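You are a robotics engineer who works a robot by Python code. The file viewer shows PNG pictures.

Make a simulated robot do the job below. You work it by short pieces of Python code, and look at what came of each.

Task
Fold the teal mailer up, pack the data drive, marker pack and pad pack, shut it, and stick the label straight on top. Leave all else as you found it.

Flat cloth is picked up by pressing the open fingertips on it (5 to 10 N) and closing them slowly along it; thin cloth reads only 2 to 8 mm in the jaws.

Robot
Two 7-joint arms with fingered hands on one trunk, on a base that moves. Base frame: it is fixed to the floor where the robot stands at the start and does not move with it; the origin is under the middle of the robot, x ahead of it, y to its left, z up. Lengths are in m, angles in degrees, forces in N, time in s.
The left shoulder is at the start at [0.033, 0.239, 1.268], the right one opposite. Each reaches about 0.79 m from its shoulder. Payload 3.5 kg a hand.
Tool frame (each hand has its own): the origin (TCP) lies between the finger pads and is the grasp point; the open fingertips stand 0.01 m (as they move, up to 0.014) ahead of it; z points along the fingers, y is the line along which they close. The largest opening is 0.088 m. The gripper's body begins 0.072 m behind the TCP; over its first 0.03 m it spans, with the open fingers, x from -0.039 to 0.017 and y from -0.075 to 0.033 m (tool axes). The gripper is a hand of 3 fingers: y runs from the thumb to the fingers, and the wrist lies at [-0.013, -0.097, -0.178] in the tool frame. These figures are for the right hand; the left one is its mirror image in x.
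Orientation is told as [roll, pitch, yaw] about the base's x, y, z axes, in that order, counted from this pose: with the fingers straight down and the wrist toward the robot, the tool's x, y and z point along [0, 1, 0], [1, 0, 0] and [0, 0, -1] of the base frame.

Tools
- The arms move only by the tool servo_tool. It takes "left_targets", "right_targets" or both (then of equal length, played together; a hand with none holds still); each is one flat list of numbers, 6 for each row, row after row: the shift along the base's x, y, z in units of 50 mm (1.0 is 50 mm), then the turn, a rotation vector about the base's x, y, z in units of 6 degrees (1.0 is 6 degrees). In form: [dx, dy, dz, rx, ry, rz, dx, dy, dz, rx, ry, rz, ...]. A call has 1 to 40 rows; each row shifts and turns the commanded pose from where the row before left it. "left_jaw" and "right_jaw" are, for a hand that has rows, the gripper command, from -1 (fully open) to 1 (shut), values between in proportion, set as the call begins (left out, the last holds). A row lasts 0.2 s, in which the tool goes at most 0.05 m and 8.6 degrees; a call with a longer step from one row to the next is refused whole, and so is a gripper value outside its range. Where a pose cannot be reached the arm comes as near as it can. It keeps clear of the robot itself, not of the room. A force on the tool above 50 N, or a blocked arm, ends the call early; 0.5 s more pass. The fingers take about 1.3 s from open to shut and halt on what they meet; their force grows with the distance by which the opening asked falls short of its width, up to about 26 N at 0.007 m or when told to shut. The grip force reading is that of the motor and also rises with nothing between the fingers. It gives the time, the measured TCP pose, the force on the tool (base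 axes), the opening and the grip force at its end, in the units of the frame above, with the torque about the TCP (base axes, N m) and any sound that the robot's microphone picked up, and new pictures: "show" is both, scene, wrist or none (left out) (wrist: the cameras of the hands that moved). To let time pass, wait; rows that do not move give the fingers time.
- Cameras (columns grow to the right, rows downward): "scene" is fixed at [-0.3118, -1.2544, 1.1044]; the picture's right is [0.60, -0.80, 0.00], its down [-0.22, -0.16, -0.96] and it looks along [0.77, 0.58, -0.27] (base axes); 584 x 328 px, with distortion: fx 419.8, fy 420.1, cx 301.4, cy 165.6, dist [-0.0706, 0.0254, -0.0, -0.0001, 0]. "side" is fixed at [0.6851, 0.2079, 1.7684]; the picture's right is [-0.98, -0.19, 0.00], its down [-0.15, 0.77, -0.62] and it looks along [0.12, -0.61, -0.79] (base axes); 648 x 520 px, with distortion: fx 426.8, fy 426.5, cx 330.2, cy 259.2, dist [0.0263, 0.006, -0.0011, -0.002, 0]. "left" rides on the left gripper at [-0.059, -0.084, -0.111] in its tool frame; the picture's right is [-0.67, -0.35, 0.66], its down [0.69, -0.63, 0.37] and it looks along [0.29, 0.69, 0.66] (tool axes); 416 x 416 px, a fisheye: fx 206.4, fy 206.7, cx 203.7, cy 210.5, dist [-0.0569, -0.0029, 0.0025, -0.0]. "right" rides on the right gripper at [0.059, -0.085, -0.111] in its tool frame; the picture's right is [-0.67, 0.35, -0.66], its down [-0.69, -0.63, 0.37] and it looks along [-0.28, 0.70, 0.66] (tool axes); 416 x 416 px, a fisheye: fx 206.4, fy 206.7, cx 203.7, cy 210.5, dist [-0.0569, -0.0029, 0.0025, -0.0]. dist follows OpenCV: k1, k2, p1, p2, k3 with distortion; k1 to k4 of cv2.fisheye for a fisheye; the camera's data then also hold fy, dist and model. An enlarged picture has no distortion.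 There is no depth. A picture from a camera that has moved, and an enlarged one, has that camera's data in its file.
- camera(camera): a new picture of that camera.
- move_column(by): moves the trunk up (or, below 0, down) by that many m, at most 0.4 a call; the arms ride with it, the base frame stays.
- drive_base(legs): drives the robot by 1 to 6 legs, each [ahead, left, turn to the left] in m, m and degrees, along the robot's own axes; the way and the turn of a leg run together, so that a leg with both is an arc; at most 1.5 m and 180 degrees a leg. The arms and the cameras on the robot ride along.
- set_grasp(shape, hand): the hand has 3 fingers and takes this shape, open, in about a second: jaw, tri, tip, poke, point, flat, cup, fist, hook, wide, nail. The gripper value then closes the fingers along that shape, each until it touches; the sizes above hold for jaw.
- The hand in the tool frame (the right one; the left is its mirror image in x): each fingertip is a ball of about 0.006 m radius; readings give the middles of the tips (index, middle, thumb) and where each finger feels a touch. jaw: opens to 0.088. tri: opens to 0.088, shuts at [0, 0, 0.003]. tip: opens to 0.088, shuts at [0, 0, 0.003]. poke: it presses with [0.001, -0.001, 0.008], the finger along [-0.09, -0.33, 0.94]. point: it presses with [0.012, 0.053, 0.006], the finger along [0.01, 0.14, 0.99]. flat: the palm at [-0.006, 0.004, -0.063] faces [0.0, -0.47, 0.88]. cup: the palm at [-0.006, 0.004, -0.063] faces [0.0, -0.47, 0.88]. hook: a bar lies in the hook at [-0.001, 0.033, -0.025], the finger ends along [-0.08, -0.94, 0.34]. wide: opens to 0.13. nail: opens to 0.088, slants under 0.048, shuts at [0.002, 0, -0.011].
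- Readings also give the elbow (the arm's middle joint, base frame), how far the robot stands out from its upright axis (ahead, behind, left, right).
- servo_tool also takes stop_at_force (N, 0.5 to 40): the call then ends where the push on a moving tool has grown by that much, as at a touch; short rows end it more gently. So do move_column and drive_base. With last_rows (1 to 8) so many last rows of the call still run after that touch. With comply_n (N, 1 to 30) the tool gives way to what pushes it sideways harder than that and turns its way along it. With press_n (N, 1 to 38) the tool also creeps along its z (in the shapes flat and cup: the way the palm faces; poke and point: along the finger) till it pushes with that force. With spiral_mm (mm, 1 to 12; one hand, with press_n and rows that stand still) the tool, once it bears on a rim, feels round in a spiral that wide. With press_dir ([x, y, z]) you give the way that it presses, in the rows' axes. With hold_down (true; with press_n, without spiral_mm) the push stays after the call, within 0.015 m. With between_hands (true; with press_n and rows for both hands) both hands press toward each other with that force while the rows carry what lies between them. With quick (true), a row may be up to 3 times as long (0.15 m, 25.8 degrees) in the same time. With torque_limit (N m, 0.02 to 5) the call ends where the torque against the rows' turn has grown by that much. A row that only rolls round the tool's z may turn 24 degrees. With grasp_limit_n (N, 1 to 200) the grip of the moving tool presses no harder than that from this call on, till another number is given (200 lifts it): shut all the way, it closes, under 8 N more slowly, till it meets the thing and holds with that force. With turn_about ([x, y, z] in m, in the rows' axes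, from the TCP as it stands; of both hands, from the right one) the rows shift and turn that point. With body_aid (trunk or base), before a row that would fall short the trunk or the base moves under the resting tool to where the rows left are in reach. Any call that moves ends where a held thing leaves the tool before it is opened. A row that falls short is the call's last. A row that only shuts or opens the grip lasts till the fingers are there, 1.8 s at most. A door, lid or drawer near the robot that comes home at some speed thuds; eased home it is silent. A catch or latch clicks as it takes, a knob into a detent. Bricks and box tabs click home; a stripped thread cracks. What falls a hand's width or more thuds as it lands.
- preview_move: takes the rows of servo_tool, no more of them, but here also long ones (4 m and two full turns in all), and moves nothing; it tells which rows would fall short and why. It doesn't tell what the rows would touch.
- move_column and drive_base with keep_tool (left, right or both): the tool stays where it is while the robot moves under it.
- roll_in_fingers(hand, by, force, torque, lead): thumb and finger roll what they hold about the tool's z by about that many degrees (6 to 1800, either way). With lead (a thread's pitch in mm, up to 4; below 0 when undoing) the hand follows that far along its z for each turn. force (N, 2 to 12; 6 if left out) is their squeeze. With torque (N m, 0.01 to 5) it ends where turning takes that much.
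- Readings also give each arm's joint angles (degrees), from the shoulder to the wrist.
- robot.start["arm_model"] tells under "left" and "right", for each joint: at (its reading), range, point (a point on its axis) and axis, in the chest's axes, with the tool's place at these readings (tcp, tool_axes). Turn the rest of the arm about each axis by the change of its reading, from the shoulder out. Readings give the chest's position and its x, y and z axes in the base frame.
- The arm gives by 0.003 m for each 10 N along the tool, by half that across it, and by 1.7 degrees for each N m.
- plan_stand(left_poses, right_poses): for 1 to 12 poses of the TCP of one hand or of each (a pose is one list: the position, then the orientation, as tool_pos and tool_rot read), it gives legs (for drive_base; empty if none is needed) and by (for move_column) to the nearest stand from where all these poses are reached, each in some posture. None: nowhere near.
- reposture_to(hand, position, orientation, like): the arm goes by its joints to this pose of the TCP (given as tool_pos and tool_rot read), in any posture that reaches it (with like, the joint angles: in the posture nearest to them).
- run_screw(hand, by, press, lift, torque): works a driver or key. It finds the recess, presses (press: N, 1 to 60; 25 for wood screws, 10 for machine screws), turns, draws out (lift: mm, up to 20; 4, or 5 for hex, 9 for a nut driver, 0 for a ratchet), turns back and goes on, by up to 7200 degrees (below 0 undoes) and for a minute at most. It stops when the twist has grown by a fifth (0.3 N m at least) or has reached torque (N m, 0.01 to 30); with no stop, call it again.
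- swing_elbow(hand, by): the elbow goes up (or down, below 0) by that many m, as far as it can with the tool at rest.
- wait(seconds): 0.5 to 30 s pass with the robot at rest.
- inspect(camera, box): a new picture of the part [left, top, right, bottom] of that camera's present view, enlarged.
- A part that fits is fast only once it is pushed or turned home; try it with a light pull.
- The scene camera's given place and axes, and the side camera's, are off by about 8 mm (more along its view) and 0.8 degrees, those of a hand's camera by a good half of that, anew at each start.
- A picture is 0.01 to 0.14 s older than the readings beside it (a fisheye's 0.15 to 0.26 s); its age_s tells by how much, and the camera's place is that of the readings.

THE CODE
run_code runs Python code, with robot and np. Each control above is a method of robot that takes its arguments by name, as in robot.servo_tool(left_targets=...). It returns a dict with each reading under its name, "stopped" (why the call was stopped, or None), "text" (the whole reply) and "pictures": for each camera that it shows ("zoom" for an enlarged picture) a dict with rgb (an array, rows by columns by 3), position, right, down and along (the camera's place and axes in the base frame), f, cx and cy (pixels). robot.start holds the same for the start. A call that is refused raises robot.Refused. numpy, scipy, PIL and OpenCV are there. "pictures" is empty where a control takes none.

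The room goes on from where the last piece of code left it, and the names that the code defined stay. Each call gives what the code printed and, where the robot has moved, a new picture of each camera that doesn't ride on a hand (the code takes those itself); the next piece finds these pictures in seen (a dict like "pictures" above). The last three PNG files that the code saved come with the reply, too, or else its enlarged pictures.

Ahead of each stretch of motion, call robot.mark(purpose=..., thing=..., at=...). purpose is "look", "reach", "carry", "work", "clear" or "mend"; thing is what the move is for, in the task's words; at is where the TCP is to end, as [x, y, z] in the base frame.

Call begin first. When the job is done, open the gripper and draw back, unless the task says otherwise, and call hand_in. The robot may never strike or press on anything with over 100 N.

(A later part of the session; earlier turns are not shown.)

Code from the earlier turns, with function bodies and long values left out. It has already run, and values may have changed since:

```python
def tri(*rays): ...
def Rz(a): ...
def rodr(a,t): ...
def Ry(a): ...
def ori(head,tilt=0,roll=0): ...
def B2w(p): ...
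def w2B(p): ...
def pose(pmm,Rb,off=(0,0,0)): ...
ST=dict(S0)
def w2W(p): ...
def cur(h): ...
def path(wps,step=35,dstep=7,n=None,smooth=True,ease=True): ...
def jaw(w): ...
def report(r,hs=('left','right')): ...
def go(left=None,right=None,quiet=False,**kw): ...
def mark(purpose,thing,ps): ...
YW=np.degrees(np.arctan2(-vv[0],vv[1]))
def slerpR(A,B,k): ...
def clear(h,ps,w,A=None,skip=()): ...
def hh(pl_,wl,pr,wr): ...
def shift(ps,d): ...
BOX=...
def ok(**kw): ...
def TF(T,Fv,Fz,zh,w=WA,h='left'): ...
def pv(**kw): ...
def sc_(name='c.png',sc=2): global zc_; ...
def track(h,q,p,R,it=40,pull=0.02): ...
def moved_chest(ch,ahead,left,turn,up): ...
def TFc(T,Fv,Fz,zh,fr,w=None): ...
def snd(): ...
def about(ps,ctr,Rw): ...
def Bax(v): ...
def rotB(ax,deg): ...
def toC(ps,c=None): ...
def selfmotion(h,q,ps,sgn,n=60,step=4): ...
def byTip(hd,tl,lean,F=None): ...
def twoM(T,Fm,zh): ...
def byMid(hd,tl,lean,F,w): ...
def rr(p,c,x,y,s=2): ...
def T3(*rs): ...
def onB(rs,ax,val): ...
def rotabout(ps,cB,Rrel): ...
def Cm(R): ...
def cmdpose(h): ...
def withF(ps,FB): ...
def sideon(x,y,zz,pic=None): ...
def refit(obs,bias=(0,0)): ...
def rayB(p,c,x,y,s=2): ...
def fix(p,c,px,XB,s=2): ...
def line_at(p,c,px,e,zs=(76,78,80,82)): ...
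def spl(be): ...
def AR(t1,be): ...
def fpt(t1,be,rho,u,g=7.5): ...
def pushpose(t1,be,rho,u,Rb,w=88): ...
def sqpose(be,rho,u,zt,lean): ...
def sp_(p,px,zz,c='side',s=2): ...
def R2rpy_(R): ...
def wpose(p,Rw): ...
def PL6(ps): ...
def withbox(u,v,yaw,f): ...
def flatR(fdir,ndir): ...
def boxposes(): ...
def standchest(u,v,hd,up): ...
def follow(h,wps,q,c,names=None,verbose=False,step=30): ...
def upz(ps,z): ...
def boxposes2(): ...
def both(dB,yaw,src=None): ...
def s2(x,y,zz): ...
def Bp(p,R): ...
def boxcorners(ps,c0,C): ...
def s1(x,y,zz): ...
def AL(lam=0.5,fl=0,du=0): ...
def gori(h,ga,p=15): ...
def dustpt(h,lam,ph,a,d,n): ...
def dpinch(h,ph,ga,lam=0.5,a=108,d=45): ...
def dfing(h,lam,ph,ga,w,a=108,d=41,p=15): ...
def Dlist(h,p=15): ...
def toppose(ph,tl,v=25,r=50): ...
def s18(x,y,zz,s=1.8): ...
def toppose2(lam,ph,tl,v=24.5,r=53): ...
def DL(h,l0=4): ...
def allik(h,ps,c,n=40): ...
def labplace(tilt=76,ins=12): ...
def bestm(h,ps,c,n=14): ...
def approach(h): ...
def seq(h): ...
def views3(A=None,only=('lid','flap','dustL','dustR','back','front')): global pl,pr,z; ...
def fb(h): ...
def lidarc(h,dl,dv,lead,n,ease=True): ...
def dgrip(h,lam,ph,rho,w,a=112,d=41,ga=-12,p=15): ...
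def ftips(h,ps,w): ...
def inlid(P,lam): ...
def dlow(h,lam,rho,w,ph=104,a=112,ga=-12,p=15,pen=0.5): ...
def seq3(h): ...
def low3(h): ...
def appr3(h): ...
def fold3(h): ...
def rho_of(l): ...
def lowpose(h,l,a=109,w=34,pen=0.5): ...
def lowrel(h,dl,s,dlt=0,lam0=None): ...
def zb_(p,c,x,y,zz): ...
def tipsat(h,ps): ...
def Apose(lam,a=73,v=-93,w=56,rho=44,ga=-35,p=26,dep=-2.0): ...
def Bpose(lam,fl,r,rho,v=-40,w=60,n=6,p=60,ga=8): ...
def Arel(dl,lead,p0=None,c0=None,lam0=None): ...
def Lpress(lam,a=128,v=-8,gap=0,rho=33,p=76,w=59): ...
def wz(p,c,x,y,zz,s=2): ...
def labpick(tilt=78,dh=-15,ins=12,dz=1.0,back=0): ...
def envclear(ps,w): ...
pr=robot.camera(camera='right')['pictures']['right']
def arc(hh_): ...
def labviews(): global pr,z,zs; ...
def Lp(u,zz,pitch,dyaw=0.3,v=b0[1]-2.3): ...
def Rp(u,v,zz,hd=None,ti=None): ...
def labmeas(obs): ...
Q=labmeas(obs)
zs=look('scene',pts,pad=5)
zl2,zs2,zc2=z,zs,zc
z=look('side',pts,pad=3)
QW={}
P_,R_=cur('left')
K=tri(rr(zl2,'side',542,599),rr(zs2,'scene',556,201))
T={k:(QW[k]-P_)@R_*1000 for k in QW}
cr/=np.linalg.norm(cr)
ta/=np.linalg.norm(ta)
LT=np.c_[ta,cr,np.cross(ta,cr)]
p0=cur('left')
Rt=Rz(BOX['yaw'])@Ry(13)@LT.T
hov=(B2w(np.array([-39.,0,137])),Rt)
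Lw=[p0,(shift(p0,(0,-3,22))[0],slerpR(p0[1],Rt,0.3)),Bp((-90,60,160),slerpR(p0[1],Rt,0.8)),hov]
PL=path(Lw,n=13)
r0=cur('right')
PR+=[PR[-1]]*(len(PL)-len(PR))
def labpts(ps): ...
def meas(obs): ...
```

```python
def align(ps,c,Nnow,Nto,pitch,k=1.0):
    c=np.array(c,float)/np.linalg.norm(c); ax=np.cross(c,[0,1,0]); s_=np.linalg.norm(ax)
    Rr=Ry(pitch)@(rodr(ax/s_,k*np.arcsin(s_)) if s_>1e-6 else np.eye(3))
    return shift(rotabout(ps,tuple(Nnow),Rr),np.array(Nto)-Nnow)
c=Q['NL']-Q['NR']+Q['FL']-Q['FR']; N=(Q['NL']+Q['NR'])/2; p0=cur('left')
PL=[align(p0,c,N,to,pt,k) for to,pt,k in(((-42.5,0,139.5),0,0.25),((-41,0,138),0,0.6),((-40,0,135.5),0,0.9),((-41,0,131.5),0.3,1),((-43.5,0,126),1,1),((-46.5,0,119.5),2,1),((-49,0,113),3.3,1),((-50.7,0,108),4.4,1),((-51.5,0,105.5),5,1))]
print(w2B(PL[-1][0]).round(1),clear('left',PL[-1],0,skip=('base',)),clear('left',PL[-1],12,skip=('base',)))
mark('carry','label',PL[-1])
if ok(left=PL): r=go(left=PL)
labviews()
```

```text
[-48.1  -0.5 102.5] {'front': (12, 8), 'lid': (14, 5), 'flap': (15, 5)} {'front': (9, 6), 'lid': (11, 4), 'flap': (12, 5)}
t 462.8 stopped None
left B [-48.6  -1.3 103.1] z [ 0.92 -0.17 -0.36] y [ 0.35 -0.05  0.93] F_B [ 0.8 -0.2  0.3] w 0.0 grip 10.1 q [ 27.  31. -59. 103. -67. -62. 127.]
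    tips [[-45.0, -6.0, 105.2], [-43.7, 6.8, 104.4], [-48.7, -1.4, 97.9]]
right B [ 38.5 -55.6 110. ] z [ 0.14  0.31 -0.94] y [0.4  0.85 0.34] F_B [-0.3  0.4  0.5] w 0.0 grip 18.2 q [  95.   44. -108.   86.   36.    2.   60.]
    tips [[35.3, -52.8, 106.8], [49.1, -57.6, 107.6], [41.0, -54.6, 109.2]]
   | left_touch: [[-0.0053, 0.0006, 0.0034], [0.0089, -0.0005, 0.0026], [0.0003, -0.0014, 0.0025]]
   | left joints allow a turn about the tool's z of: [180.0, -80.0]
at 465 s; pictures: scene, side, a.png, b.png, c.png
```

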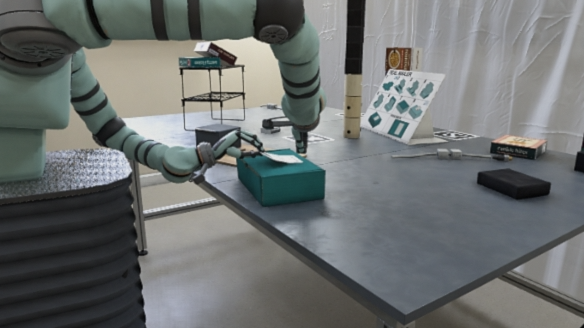

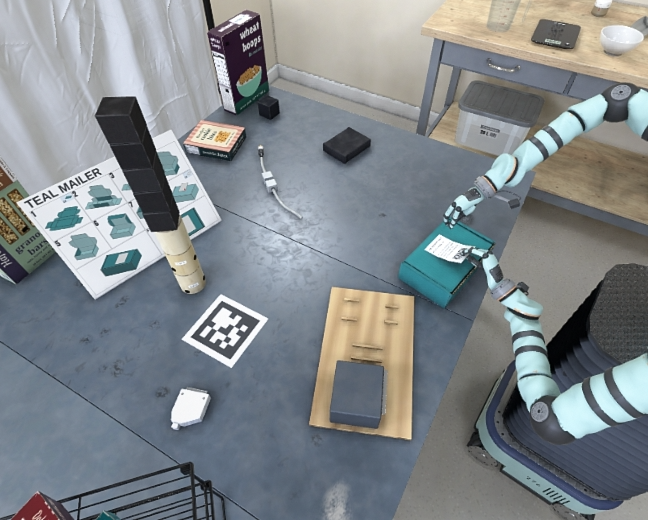

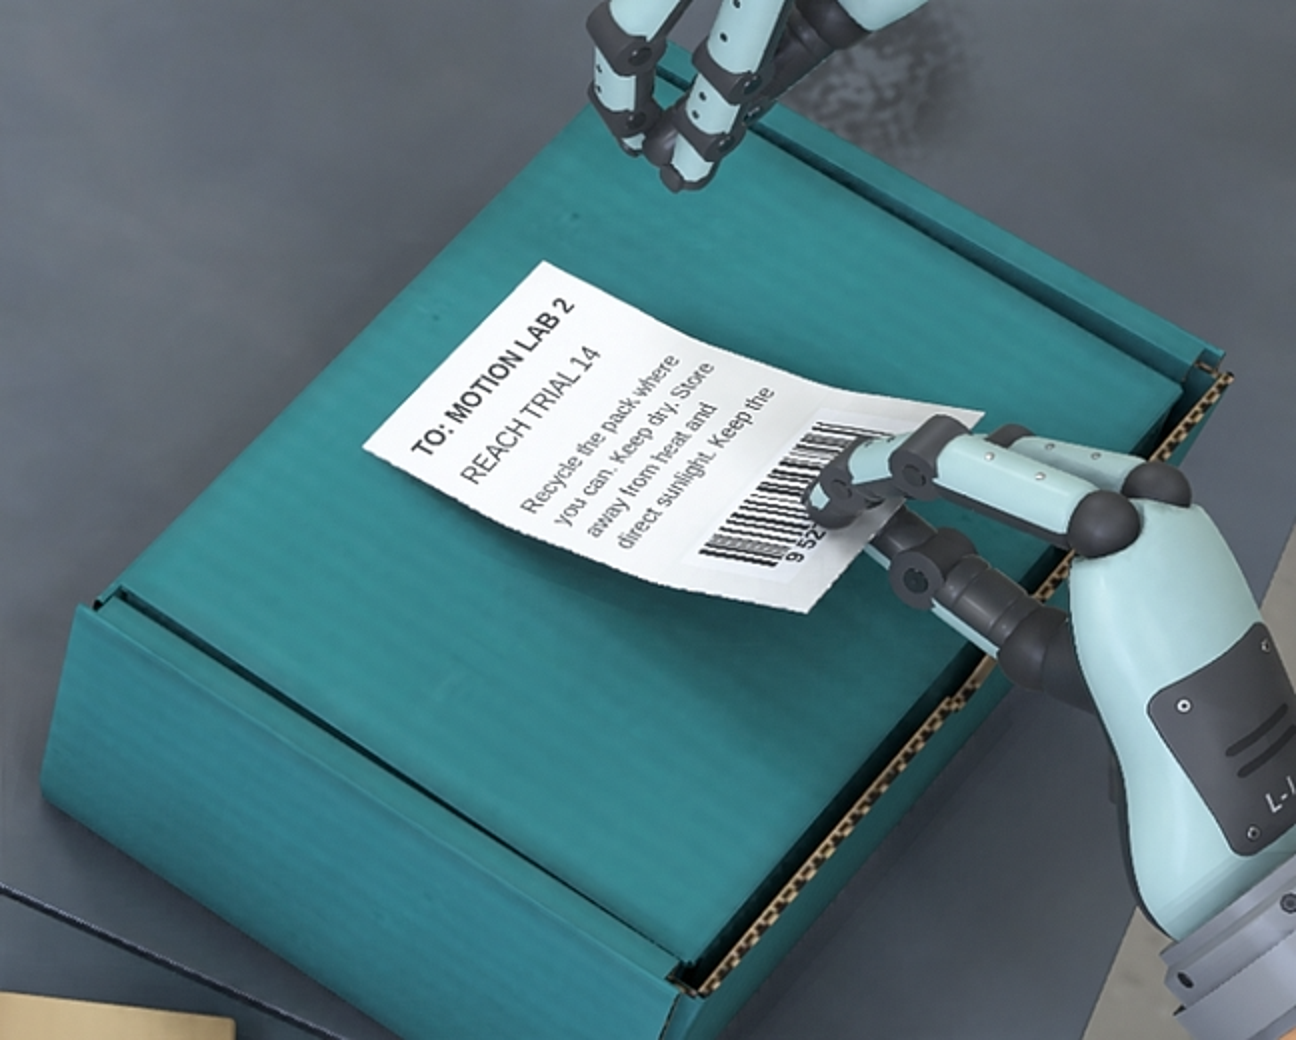

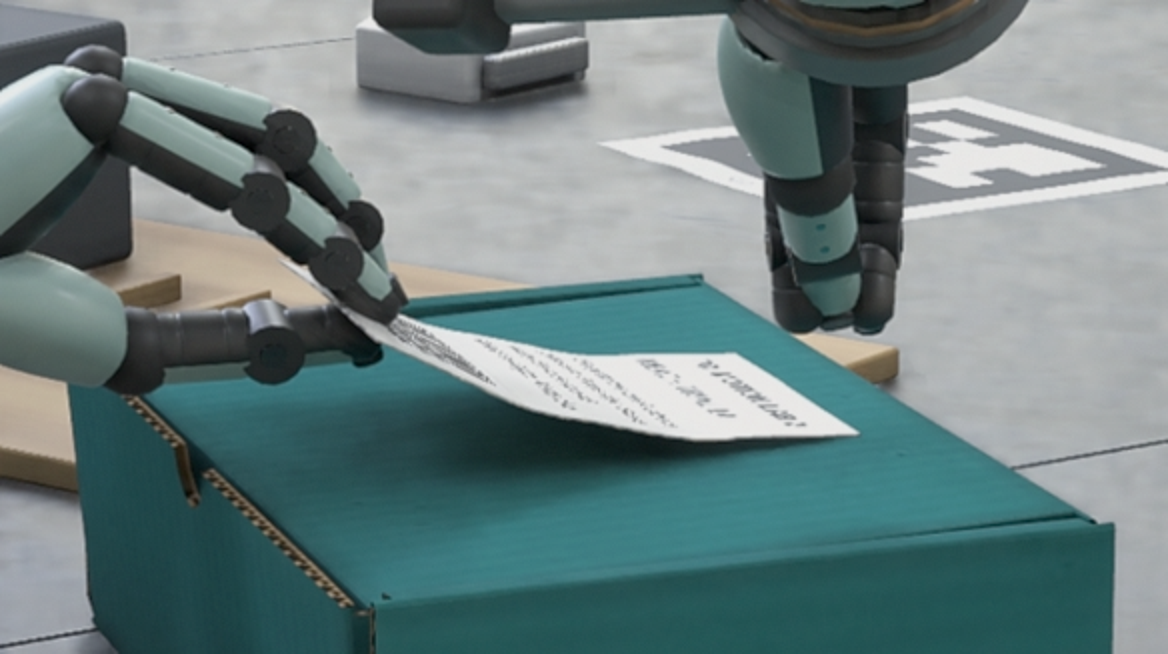

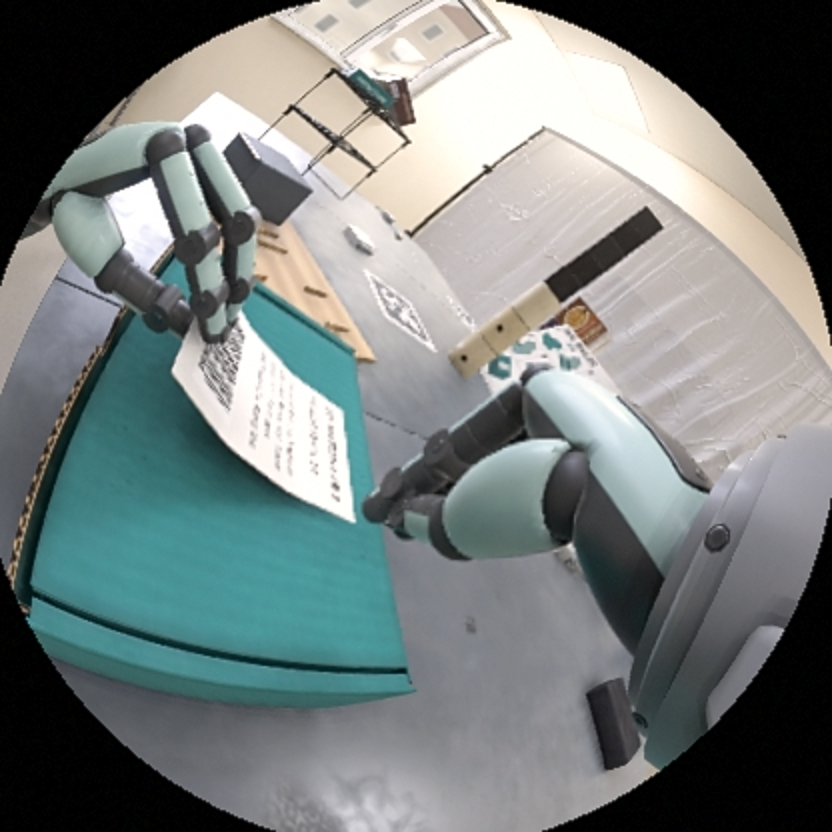

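```python
meas({'FR':[(z,'side',543,261),(zs,'scene',860,433),(pr,'right',355,523)],'FL':[(z,'side',362,447),(zs,'scene',737,353),(pr,'right',343,408)],'NL':[(z,'side',807,613),(zs,'scene',280,260)],'NR':[(z,'side',985,411),(pr,'right',172,370)]})
p0=cur('left')
mark('clear','label',p0)
r=go(left=[shift(p0,(1,0,0)),shift(p0,(2,0,0)),shift(p0,(2,0,0)),shift(p0,(2,0,0))],left_jaw=jaw(15))
labviews()
```

```text
FR [ 57.1 -37.3  74.8] 0.3
FL [57.1 40.1 75.3] 0.9
NL [-51.5  38.2 105.4] 0.4
NR [-51.8 -37.6 106.2] 0.0
NR NL 75.8 yaw 89.76 slope -0.6
FR FL 77.3 yaw 89.95 slope 0.4
NR FR 113.3 yaw 0.19 slope -16.1
NL FL 112.7 yaw 0.99 slope -15.5
t 465.9 stopped None
left B [-45.5  -0.4 103.2] z [ 0.92 -0.17 -0.36] y [ 0.35 -0.05  0.93] F_B [-0.5  0.3 -0.1] w 0.0195 grip 0.0 q [ 27.  31. -59. 103. -67. -62. 128.]
    tips [[-38.9, -6.5, 114.6], [-36.1, 8.1, 114.7], [-50.5, 0.2, 84.5]]
right B [ 38.5 -55.6 110. ] z [ 0.14  0.31 -0.94] y [0.4  0.85 0.34] F_B [-0.5  0.1 -0.3] w 0.0 grip 17.6 q [  95.   44. -108.   86.   36.    2.   60.]
    tips [[31.9, -54.1, 107.7], [48.7, -55.8, 107.4], [40.9, -53.3, 109.8]]
   | left_mean force: [0.35, -0.11, 0.41]
   | left_touch: [-, -, [-0.0001, -0.0137, 0.0017]]
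   | right_mean force: [0.01, 0.08, 0.06]
   | left joints allow a turn about the tool's z of: [180.0, -80.0]
at 468 s; pictures: scene, side, a.png, b.png, c.png
```

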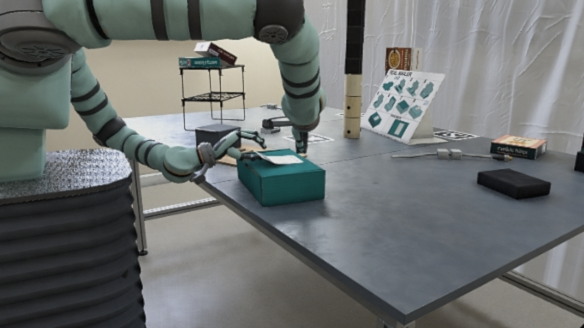

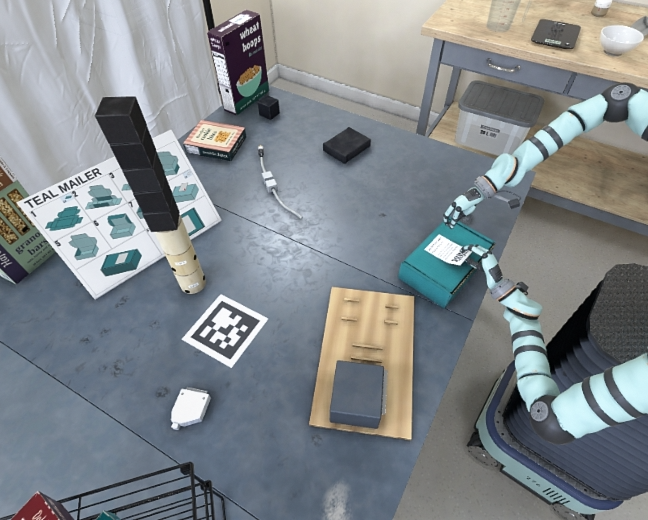

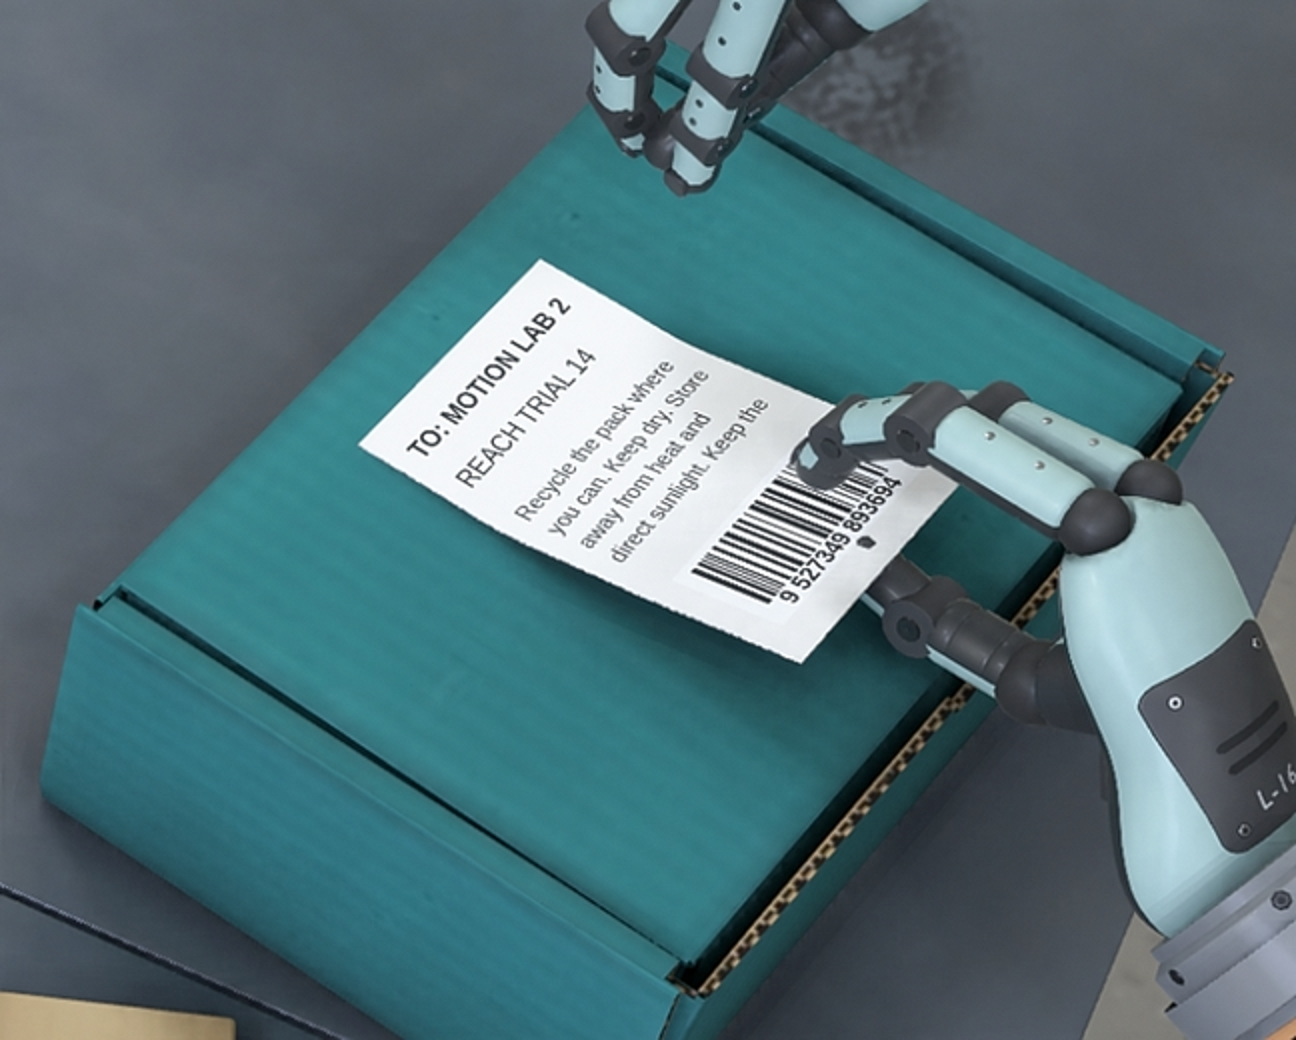

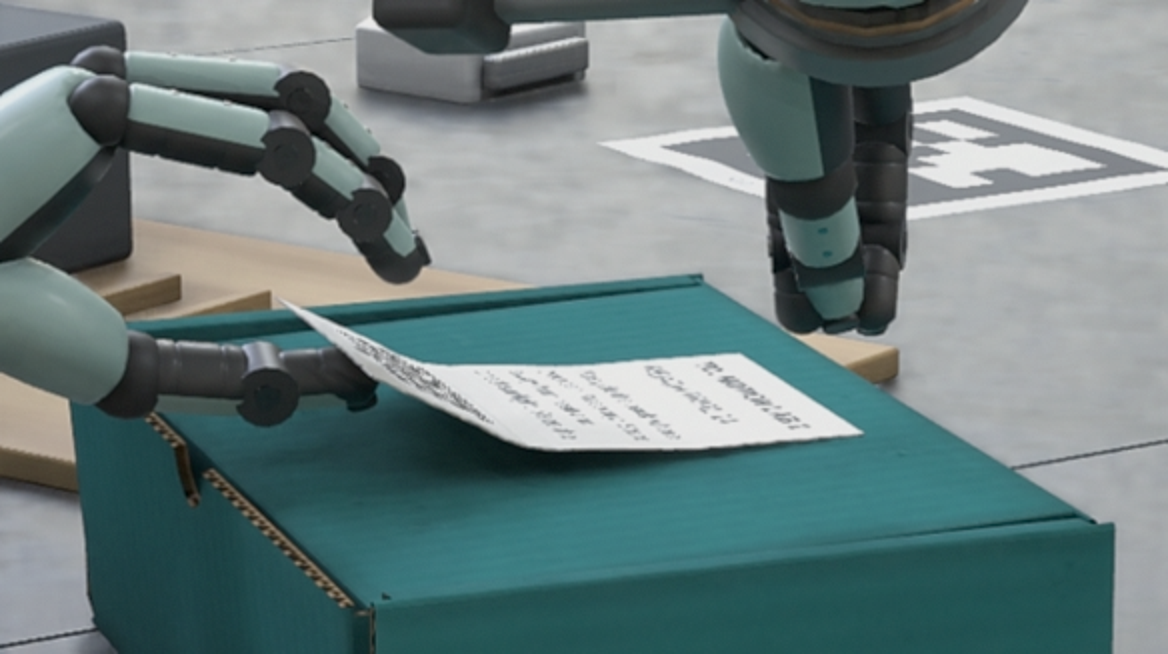

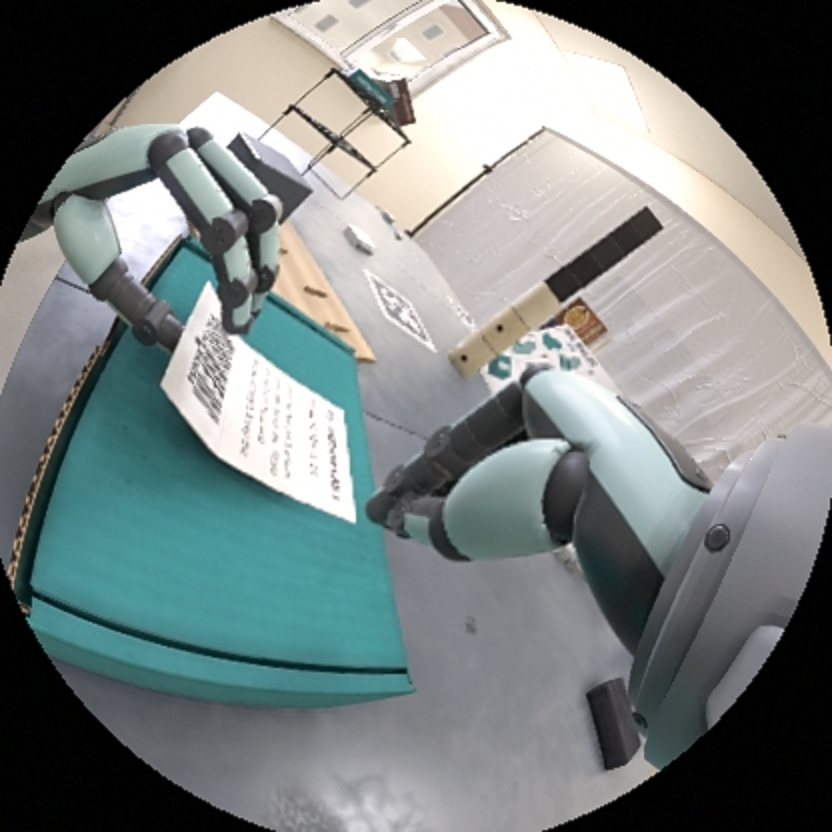

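```python
meas({'FR':[(z,'side',540,260),(zs,'scene',864,433),(pr,'right',356,523)],'FL':[(z,'side',359,444),(zs,'scene',740,353),(pr,'right',343,407)],'NL':[(z,'side',802,663),(zs,'scene',280,299),(pr,'right',208,281)],'NR':[(zs,'scene',364,371),(pr,'right',161,386)]})
def Rt_(u,v,zz,hd=65,ti=20): return pose((u,v,zz),ori(hd,ti))
for u in(10,5,0,-4):
    print(u,[hh(cur('left'),19.5,Rt_(u,0,82,hd,ti),0) for hd,ti in((65,20),(80,20),(90,25))])
print(pv(right=[Rt_(40,0,90,80),Rt_(40,0,82,80),Rt_(0,0,82,80),Rt_(-48,0,80,80)]))
```

```text
FR [ 57.9 -37.   74.7] 0.1
FL [57.6 40.4 75.4] 1.4
NL [-52.7  41.7  95.4] 3.3
NR [-53.3 -37.2  98.1] 1.2
NR NL 79.0 yaw 89.56 slope -1.9
FR FL 77.5 yaw 90.17 slope 0.5
NR FR 113.6 yaw 0.1 slope -11.9
NL FL 112.1 yaw -0.68 slope -10.2
10 [26, 25, 23]
5 [22, 20, 18]
0 [18, 15, 13]
-4 [15, 12, 9]
every row is in reach
at 470 s; pictures: scene, side
```

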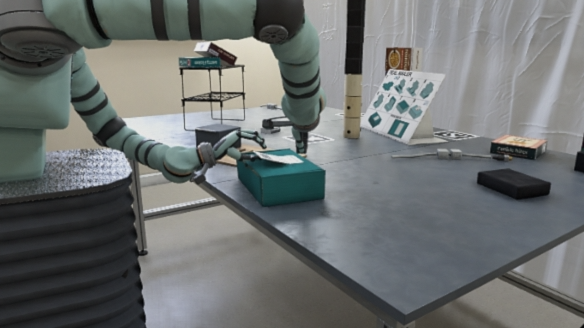

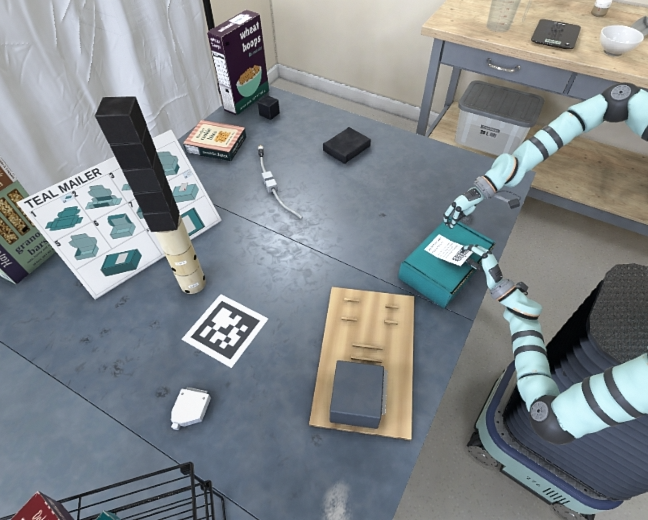

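```python
r0=cur('right')
PR=path([r0,Rt_(38,-20,101),Rt_(37.5,0,91),Rt_(37.5,1,85)],n=7)
mark('reach','label',PR[-1])
if ok(right=PR): r=go(right=PR)
p0=cur('right'); mark('work','label',shift(p0,(0,0,-3)))
r=go(right=[shift(p0,(0,0,-1.5))]*8,press_n=11,press_dir=[0,0,-1]); print(snd())
labviews()
```

```text
t 472.1 stopped None
left B [-45.4  -0.  103.2] z [ 0.92 -0.16 -0.36] y [ 0.35 -0.05  0.93] F_B [-0.   1.2 -0.2] w 0.0185 grip 0.0 q [ 27.  31. -59. 103. -67. -62. 128.]
    tips [[-38.8, -6.1, 114.6], [-36.1, 8.5, 114.7], [-49.0, 0.7, 88.1]]
right B [35.7  0.4 85.6] z [ 0.14  0.31 -0.94] y [0.4  0.85 0.34] F_B [0.1 0.4 0. ] w 0.0 grip 17.9 q [  91.   34. -104.   78.   37.   -2.   61.]
    tips [[31.8, 3.5, 82.9], [46.9, 1.0, 83.3], [38.0, 0.9, 84.8]]
   | left_touch: [-, -, [-0.0013, -0.0093, 0.0014]]
   | right joints allow a turn about the tool's z of: [140.0, -60.0]
t 474.3 stopped None
left B [-46.2  -1.5 102.8] z [ 0.92 -0.17 -0.36] y [ 0.35 -0.05  0.93] F_B [0.6 0.6 0.2] w 0.0177 grip 0.0 q [ 27.  31. -59. 102. -67. -62. 128.]
    tips [[-39.6, -7.6, 114.2], [-36.8, 7.0, 114.3], [-49.8, -1.1, 88.6]]
right B [36.   0.6 82.1] z [ 0.15  0.31 -0.94] y [0.4  0.85 0.35] F_B [ 1.1 -0.4 12.2] w 0.0 grip 17.8 q [  90.   34. -104.   77.   36.   -2.   60.]
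    tips [[32.5, 2.4, 79.4], [46.4, -0.1, 80.6], [38.2, 2.2, 81.8]]
   | left_mean force: [0.41, -0.2, 0.01]
   | left_touch: [-, -, [0.0002, -0.009, 0.0028]]
   | right_mean force: [0.25, -0.45, 10.86]
   | right_touch: [-, [-0.0081, 0.0013, 0.0064], -]
   | right joints allow a turn about the tool's z of: [150.0, -60.0]
[]
at 475 s; pictures: scene, side, a.png, b.png, c.png
```

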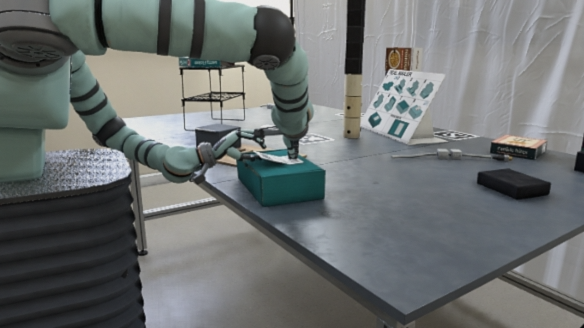

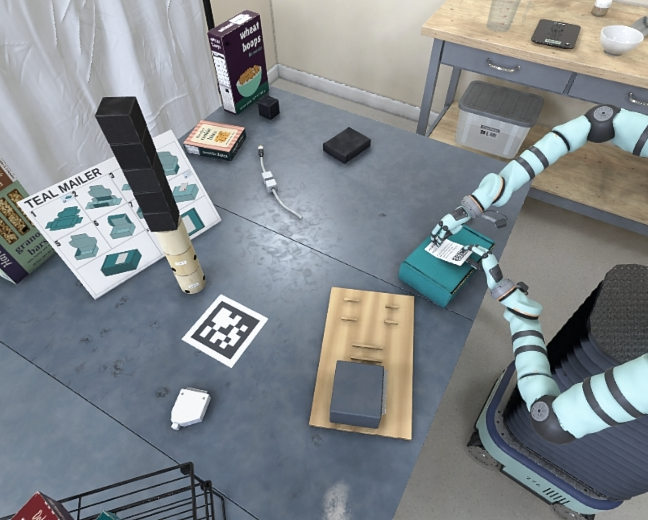

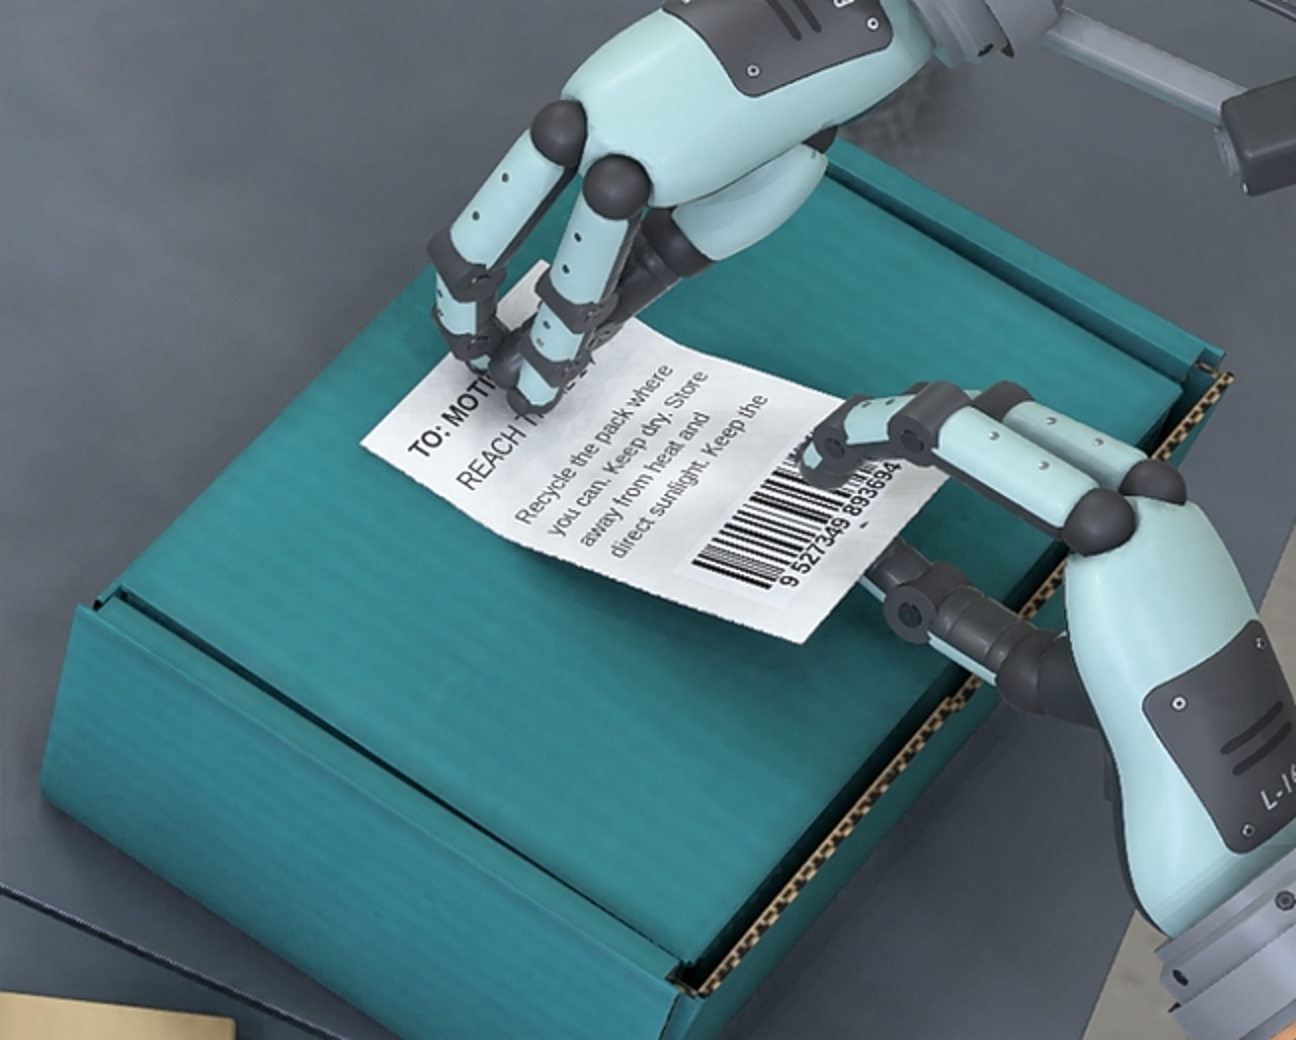

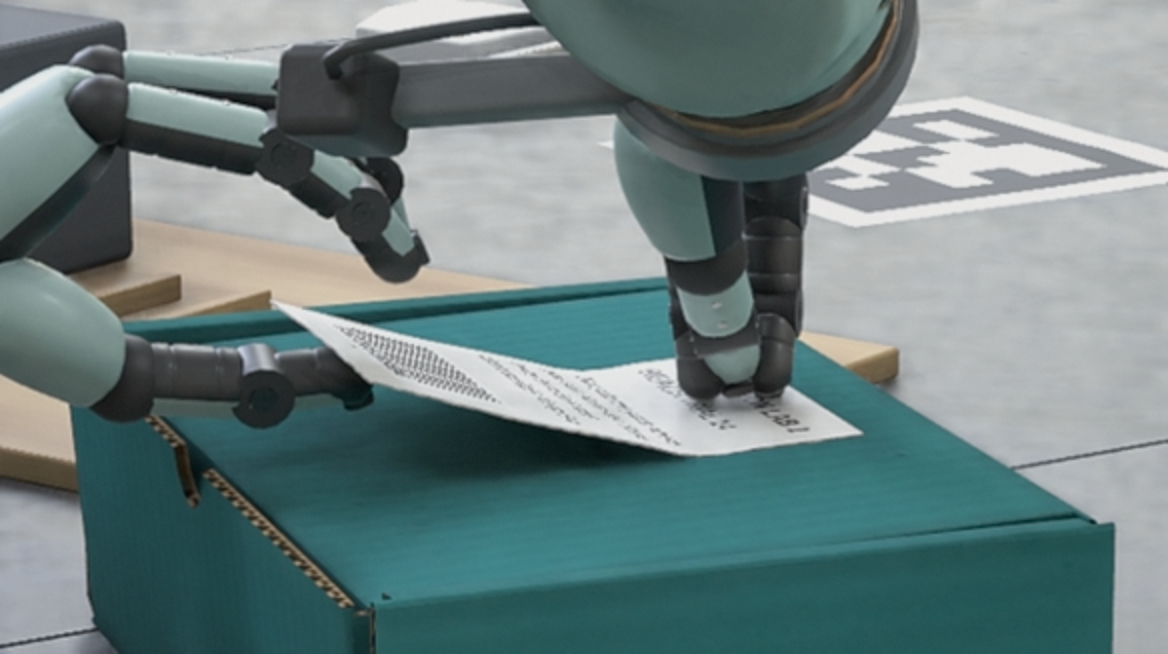

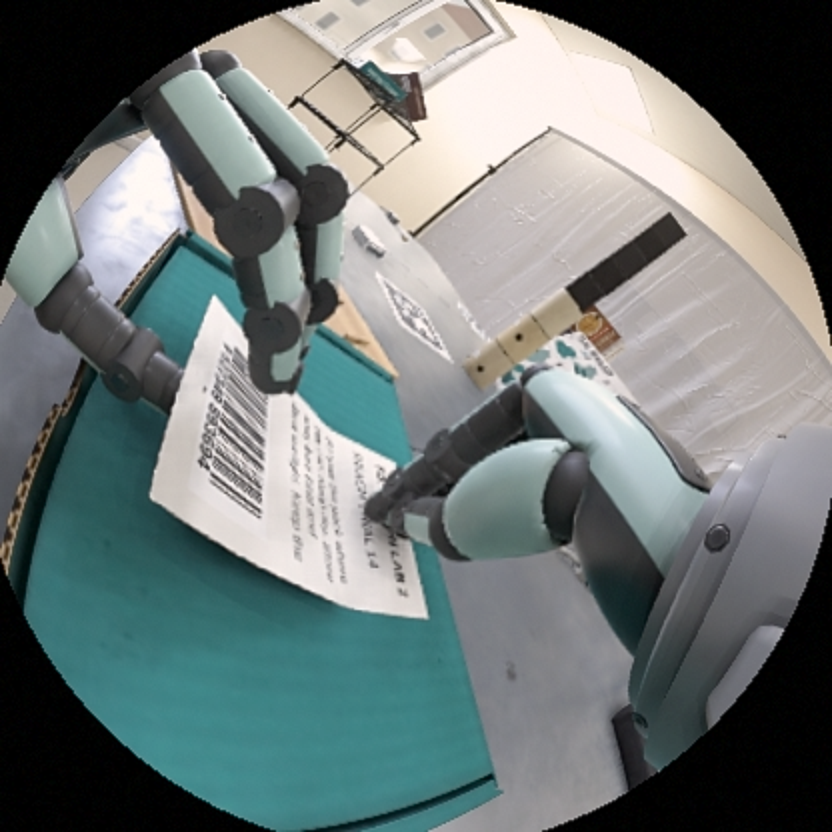

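```python
labviews()
```

```text
at 475 s; pictures: a.png, b.png, c.png
```

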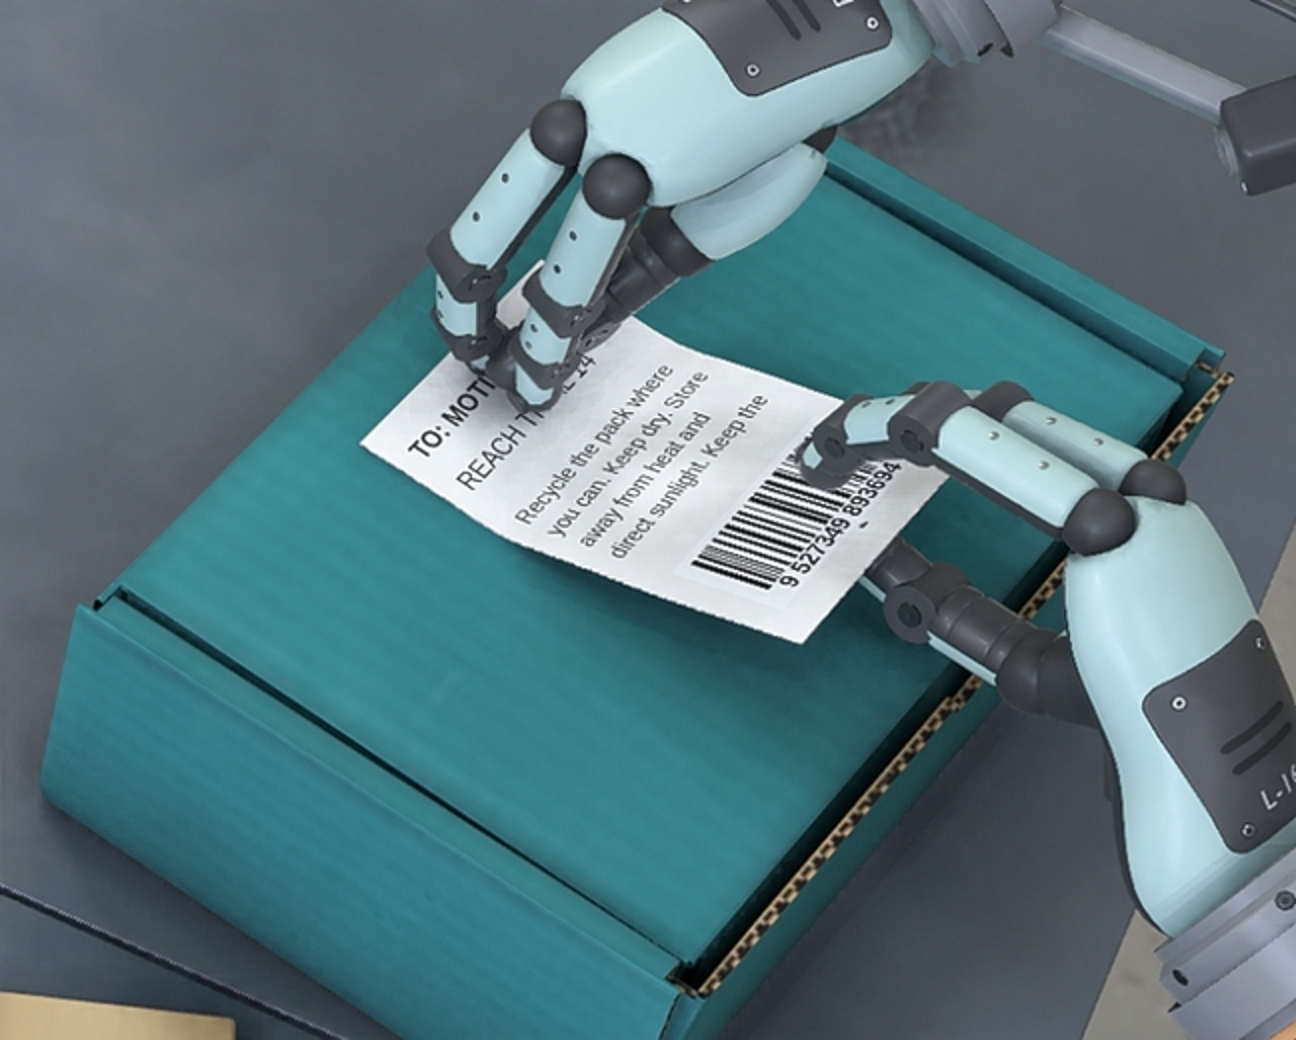

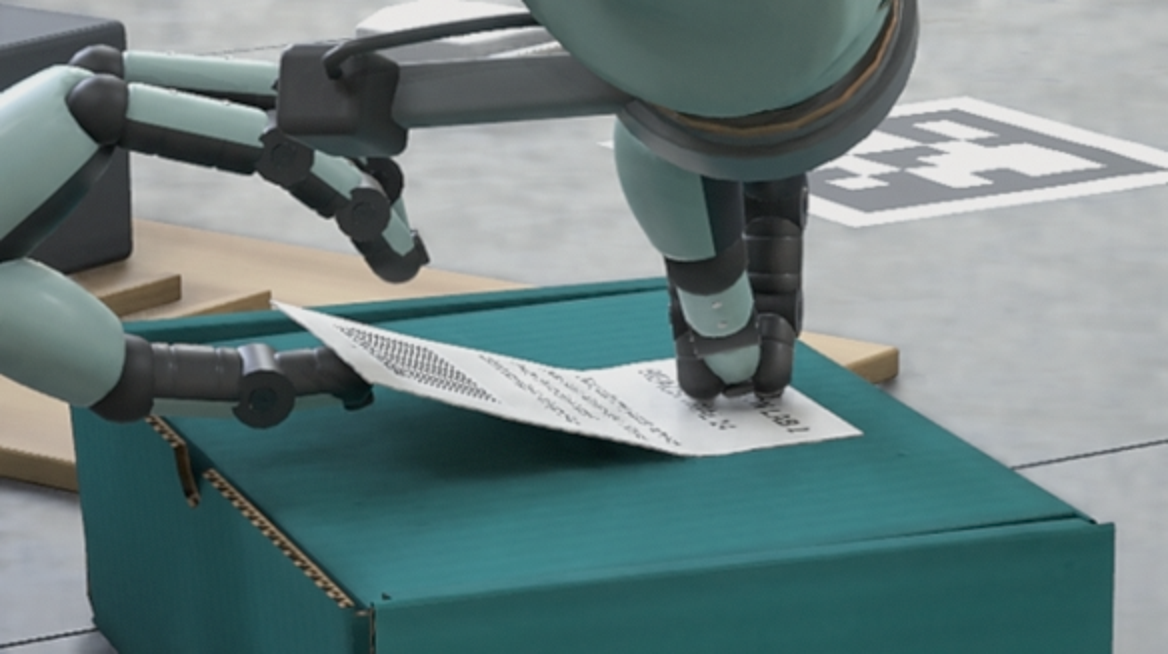

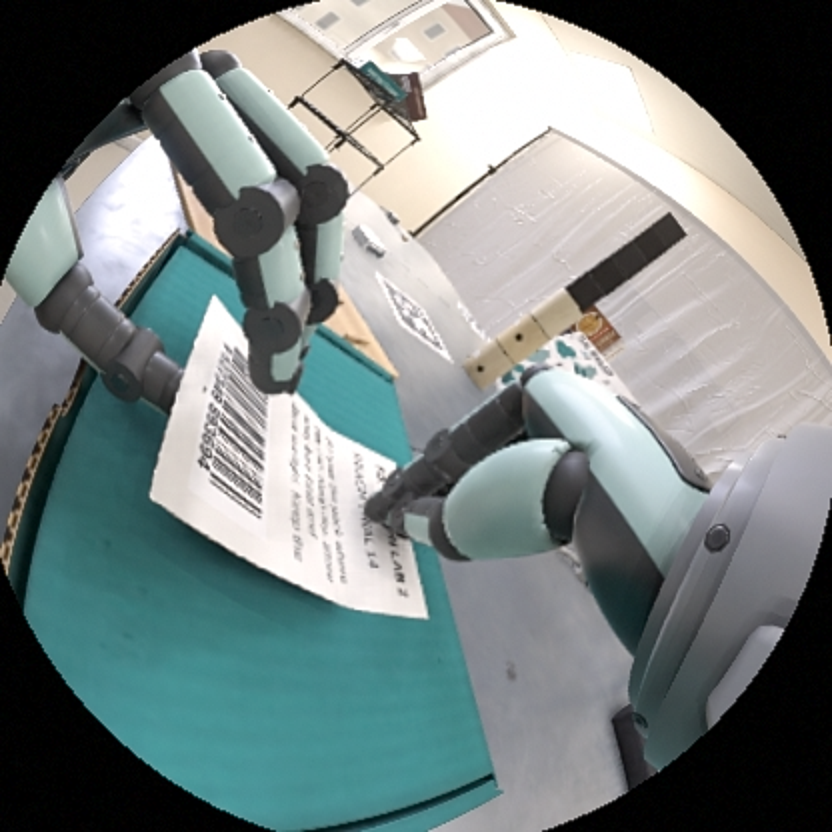

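```python
pl0=cur('left'); pr0=cur('right')
th=ftips('left',pl0,18)[2]; print('thumb',th)
pl1=shift(rotabout(pl0,th,Ry(10)),(0,0,-6))
print('L tips',ftips('left',pl1,18), 'clear',clear('left',pl1,18,skip=('base',)))
wp=[pr0,Rt_(33,0.8,90),Rt_(12,1,92),Rt_(3,1,89),Rt_(2,1,83.5)]
R=path(wp,n=7); L=path([pl0,pl1],n=5); L=L+[L[-1]]*2
print([hh(a,18,b,0) for a,b in zip(L,R)])
print(ftips('right',R[-1],0))
print(ok(left=L,right=R))
```

```text
thumb [-49.6465  -1.085   87.2196]
L tips [[-34.4365  -7.6158 107.6734]
 [-30.8409   5.9436 106.6764]
 [-49.6465  -1.085   81.2196]] clear {'lid': (4, 0), 'front': (7, 5), 'flap': (8, 4)}
[47, 43, 36, 28, 21, 17, 16]
[[ 0.2415  9.0599 83.015 ]
 [13.2369  3.8017 81.896 ]
 [-0.368  -4.0783 79.013 ]]
True
at 475 s; pictures: scene, side
```

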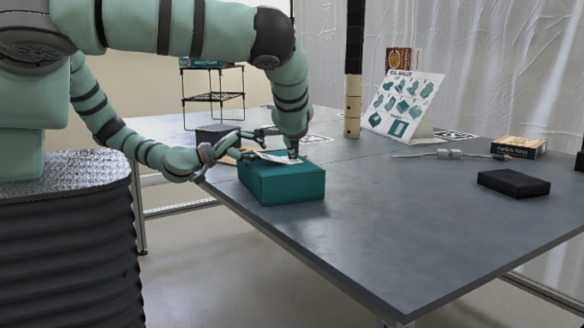

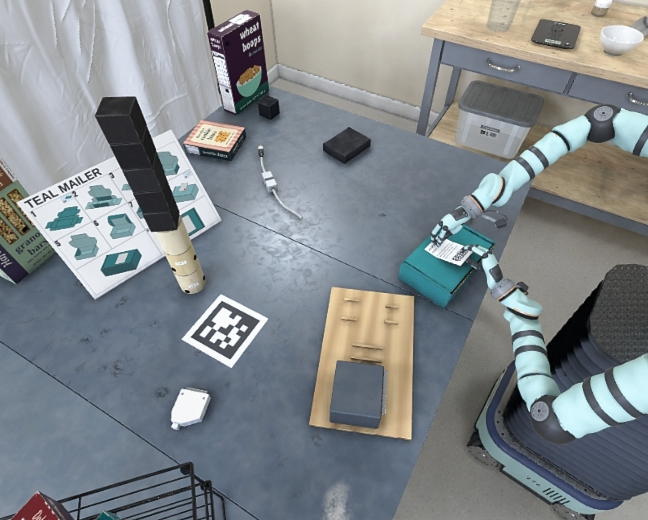

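```python
mark('work','label',Rt_(2,1,81))
r=go(left=L,right=R)
p0=cur('right')
r=go(right=[shift(p0,(0,0,-1.5))]*7,press_n=13,press_dir=[0,0,-1])
labviews()
```

```text
t 476.5 stopped None
left B [-43.9  -0.   96.2] z [ 0.84 -0.16 -0.51] y [ 0.51 -0.05  0.86] F_B [ 0.2  0.2 -0.2] w 0.0177 grip 0.1 q [ 27.  32. -57. 108. -51. -58. 113.]
    tips [[-35.4, -6.1, 106.3], [-32.8, 8.5, 105.9], [-51.0, 0.5, 81.2]]
right B [ 2.5  1.1 82.7] z [ 0.15  0.31 -0.94] y [0.4  0.85 0.34] F_B [ 2.2 -0.9  7.9] w 0.0 grip 18.0 q [ 85.  37. -96.  87.  34. -12.  61.]
    tips [[-1.8, 1.7, 80.5], [12.6, 1.0, 80.7], [5.1, 3.5, 83.6]]
   | left_touch: [-, -, [-0.0004, -0.0096, 0.0018]]
   | left joints allow a turn about the tool's z of: [160.0, -70.0]
   | right joints allow a turn about the tool's z of: [130.0, -90.0]
t 478.5 stopped None
left B [-44.4  -0.   96.3] z [ 0.84 -0.16 -0.51] y [ 0.51 -0.05  0.86] F_B [ 0.4 -0.2 -0.2] w 0.0156 grip 0.0 q [ 27.  32. -57. 108. -50. -58. 113.]
    tips [[-35.9, -6.1, 106.4], [-33.2, 8.4, 106.0], [-49.0, 0.8, 83.1]]
right B [ 2.9  1.  81.5] z [ 0.14  0.31 -0.94] y [0.4  0.85 0.34] F_B [ 2.2 -0.6 14.2] w 0.0 grip 17.9 q [ 86.  37. -97.  86.  35. -11.  61.]
    tips [[-1.4, 1.6, 79.3], [13.6, -0.2, 79.4], [5.5, 3.4, 82.3]]
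   | left_mean force: [0.15, -0.07, 0.02]
   | right_mean force: [0.84, 0.01, 13.09]
   | right joints allow a turn about the tool's z of: [140.0, -90.0]
at 481 s; pictures: scene, side, a.png, b.png, c.png
```

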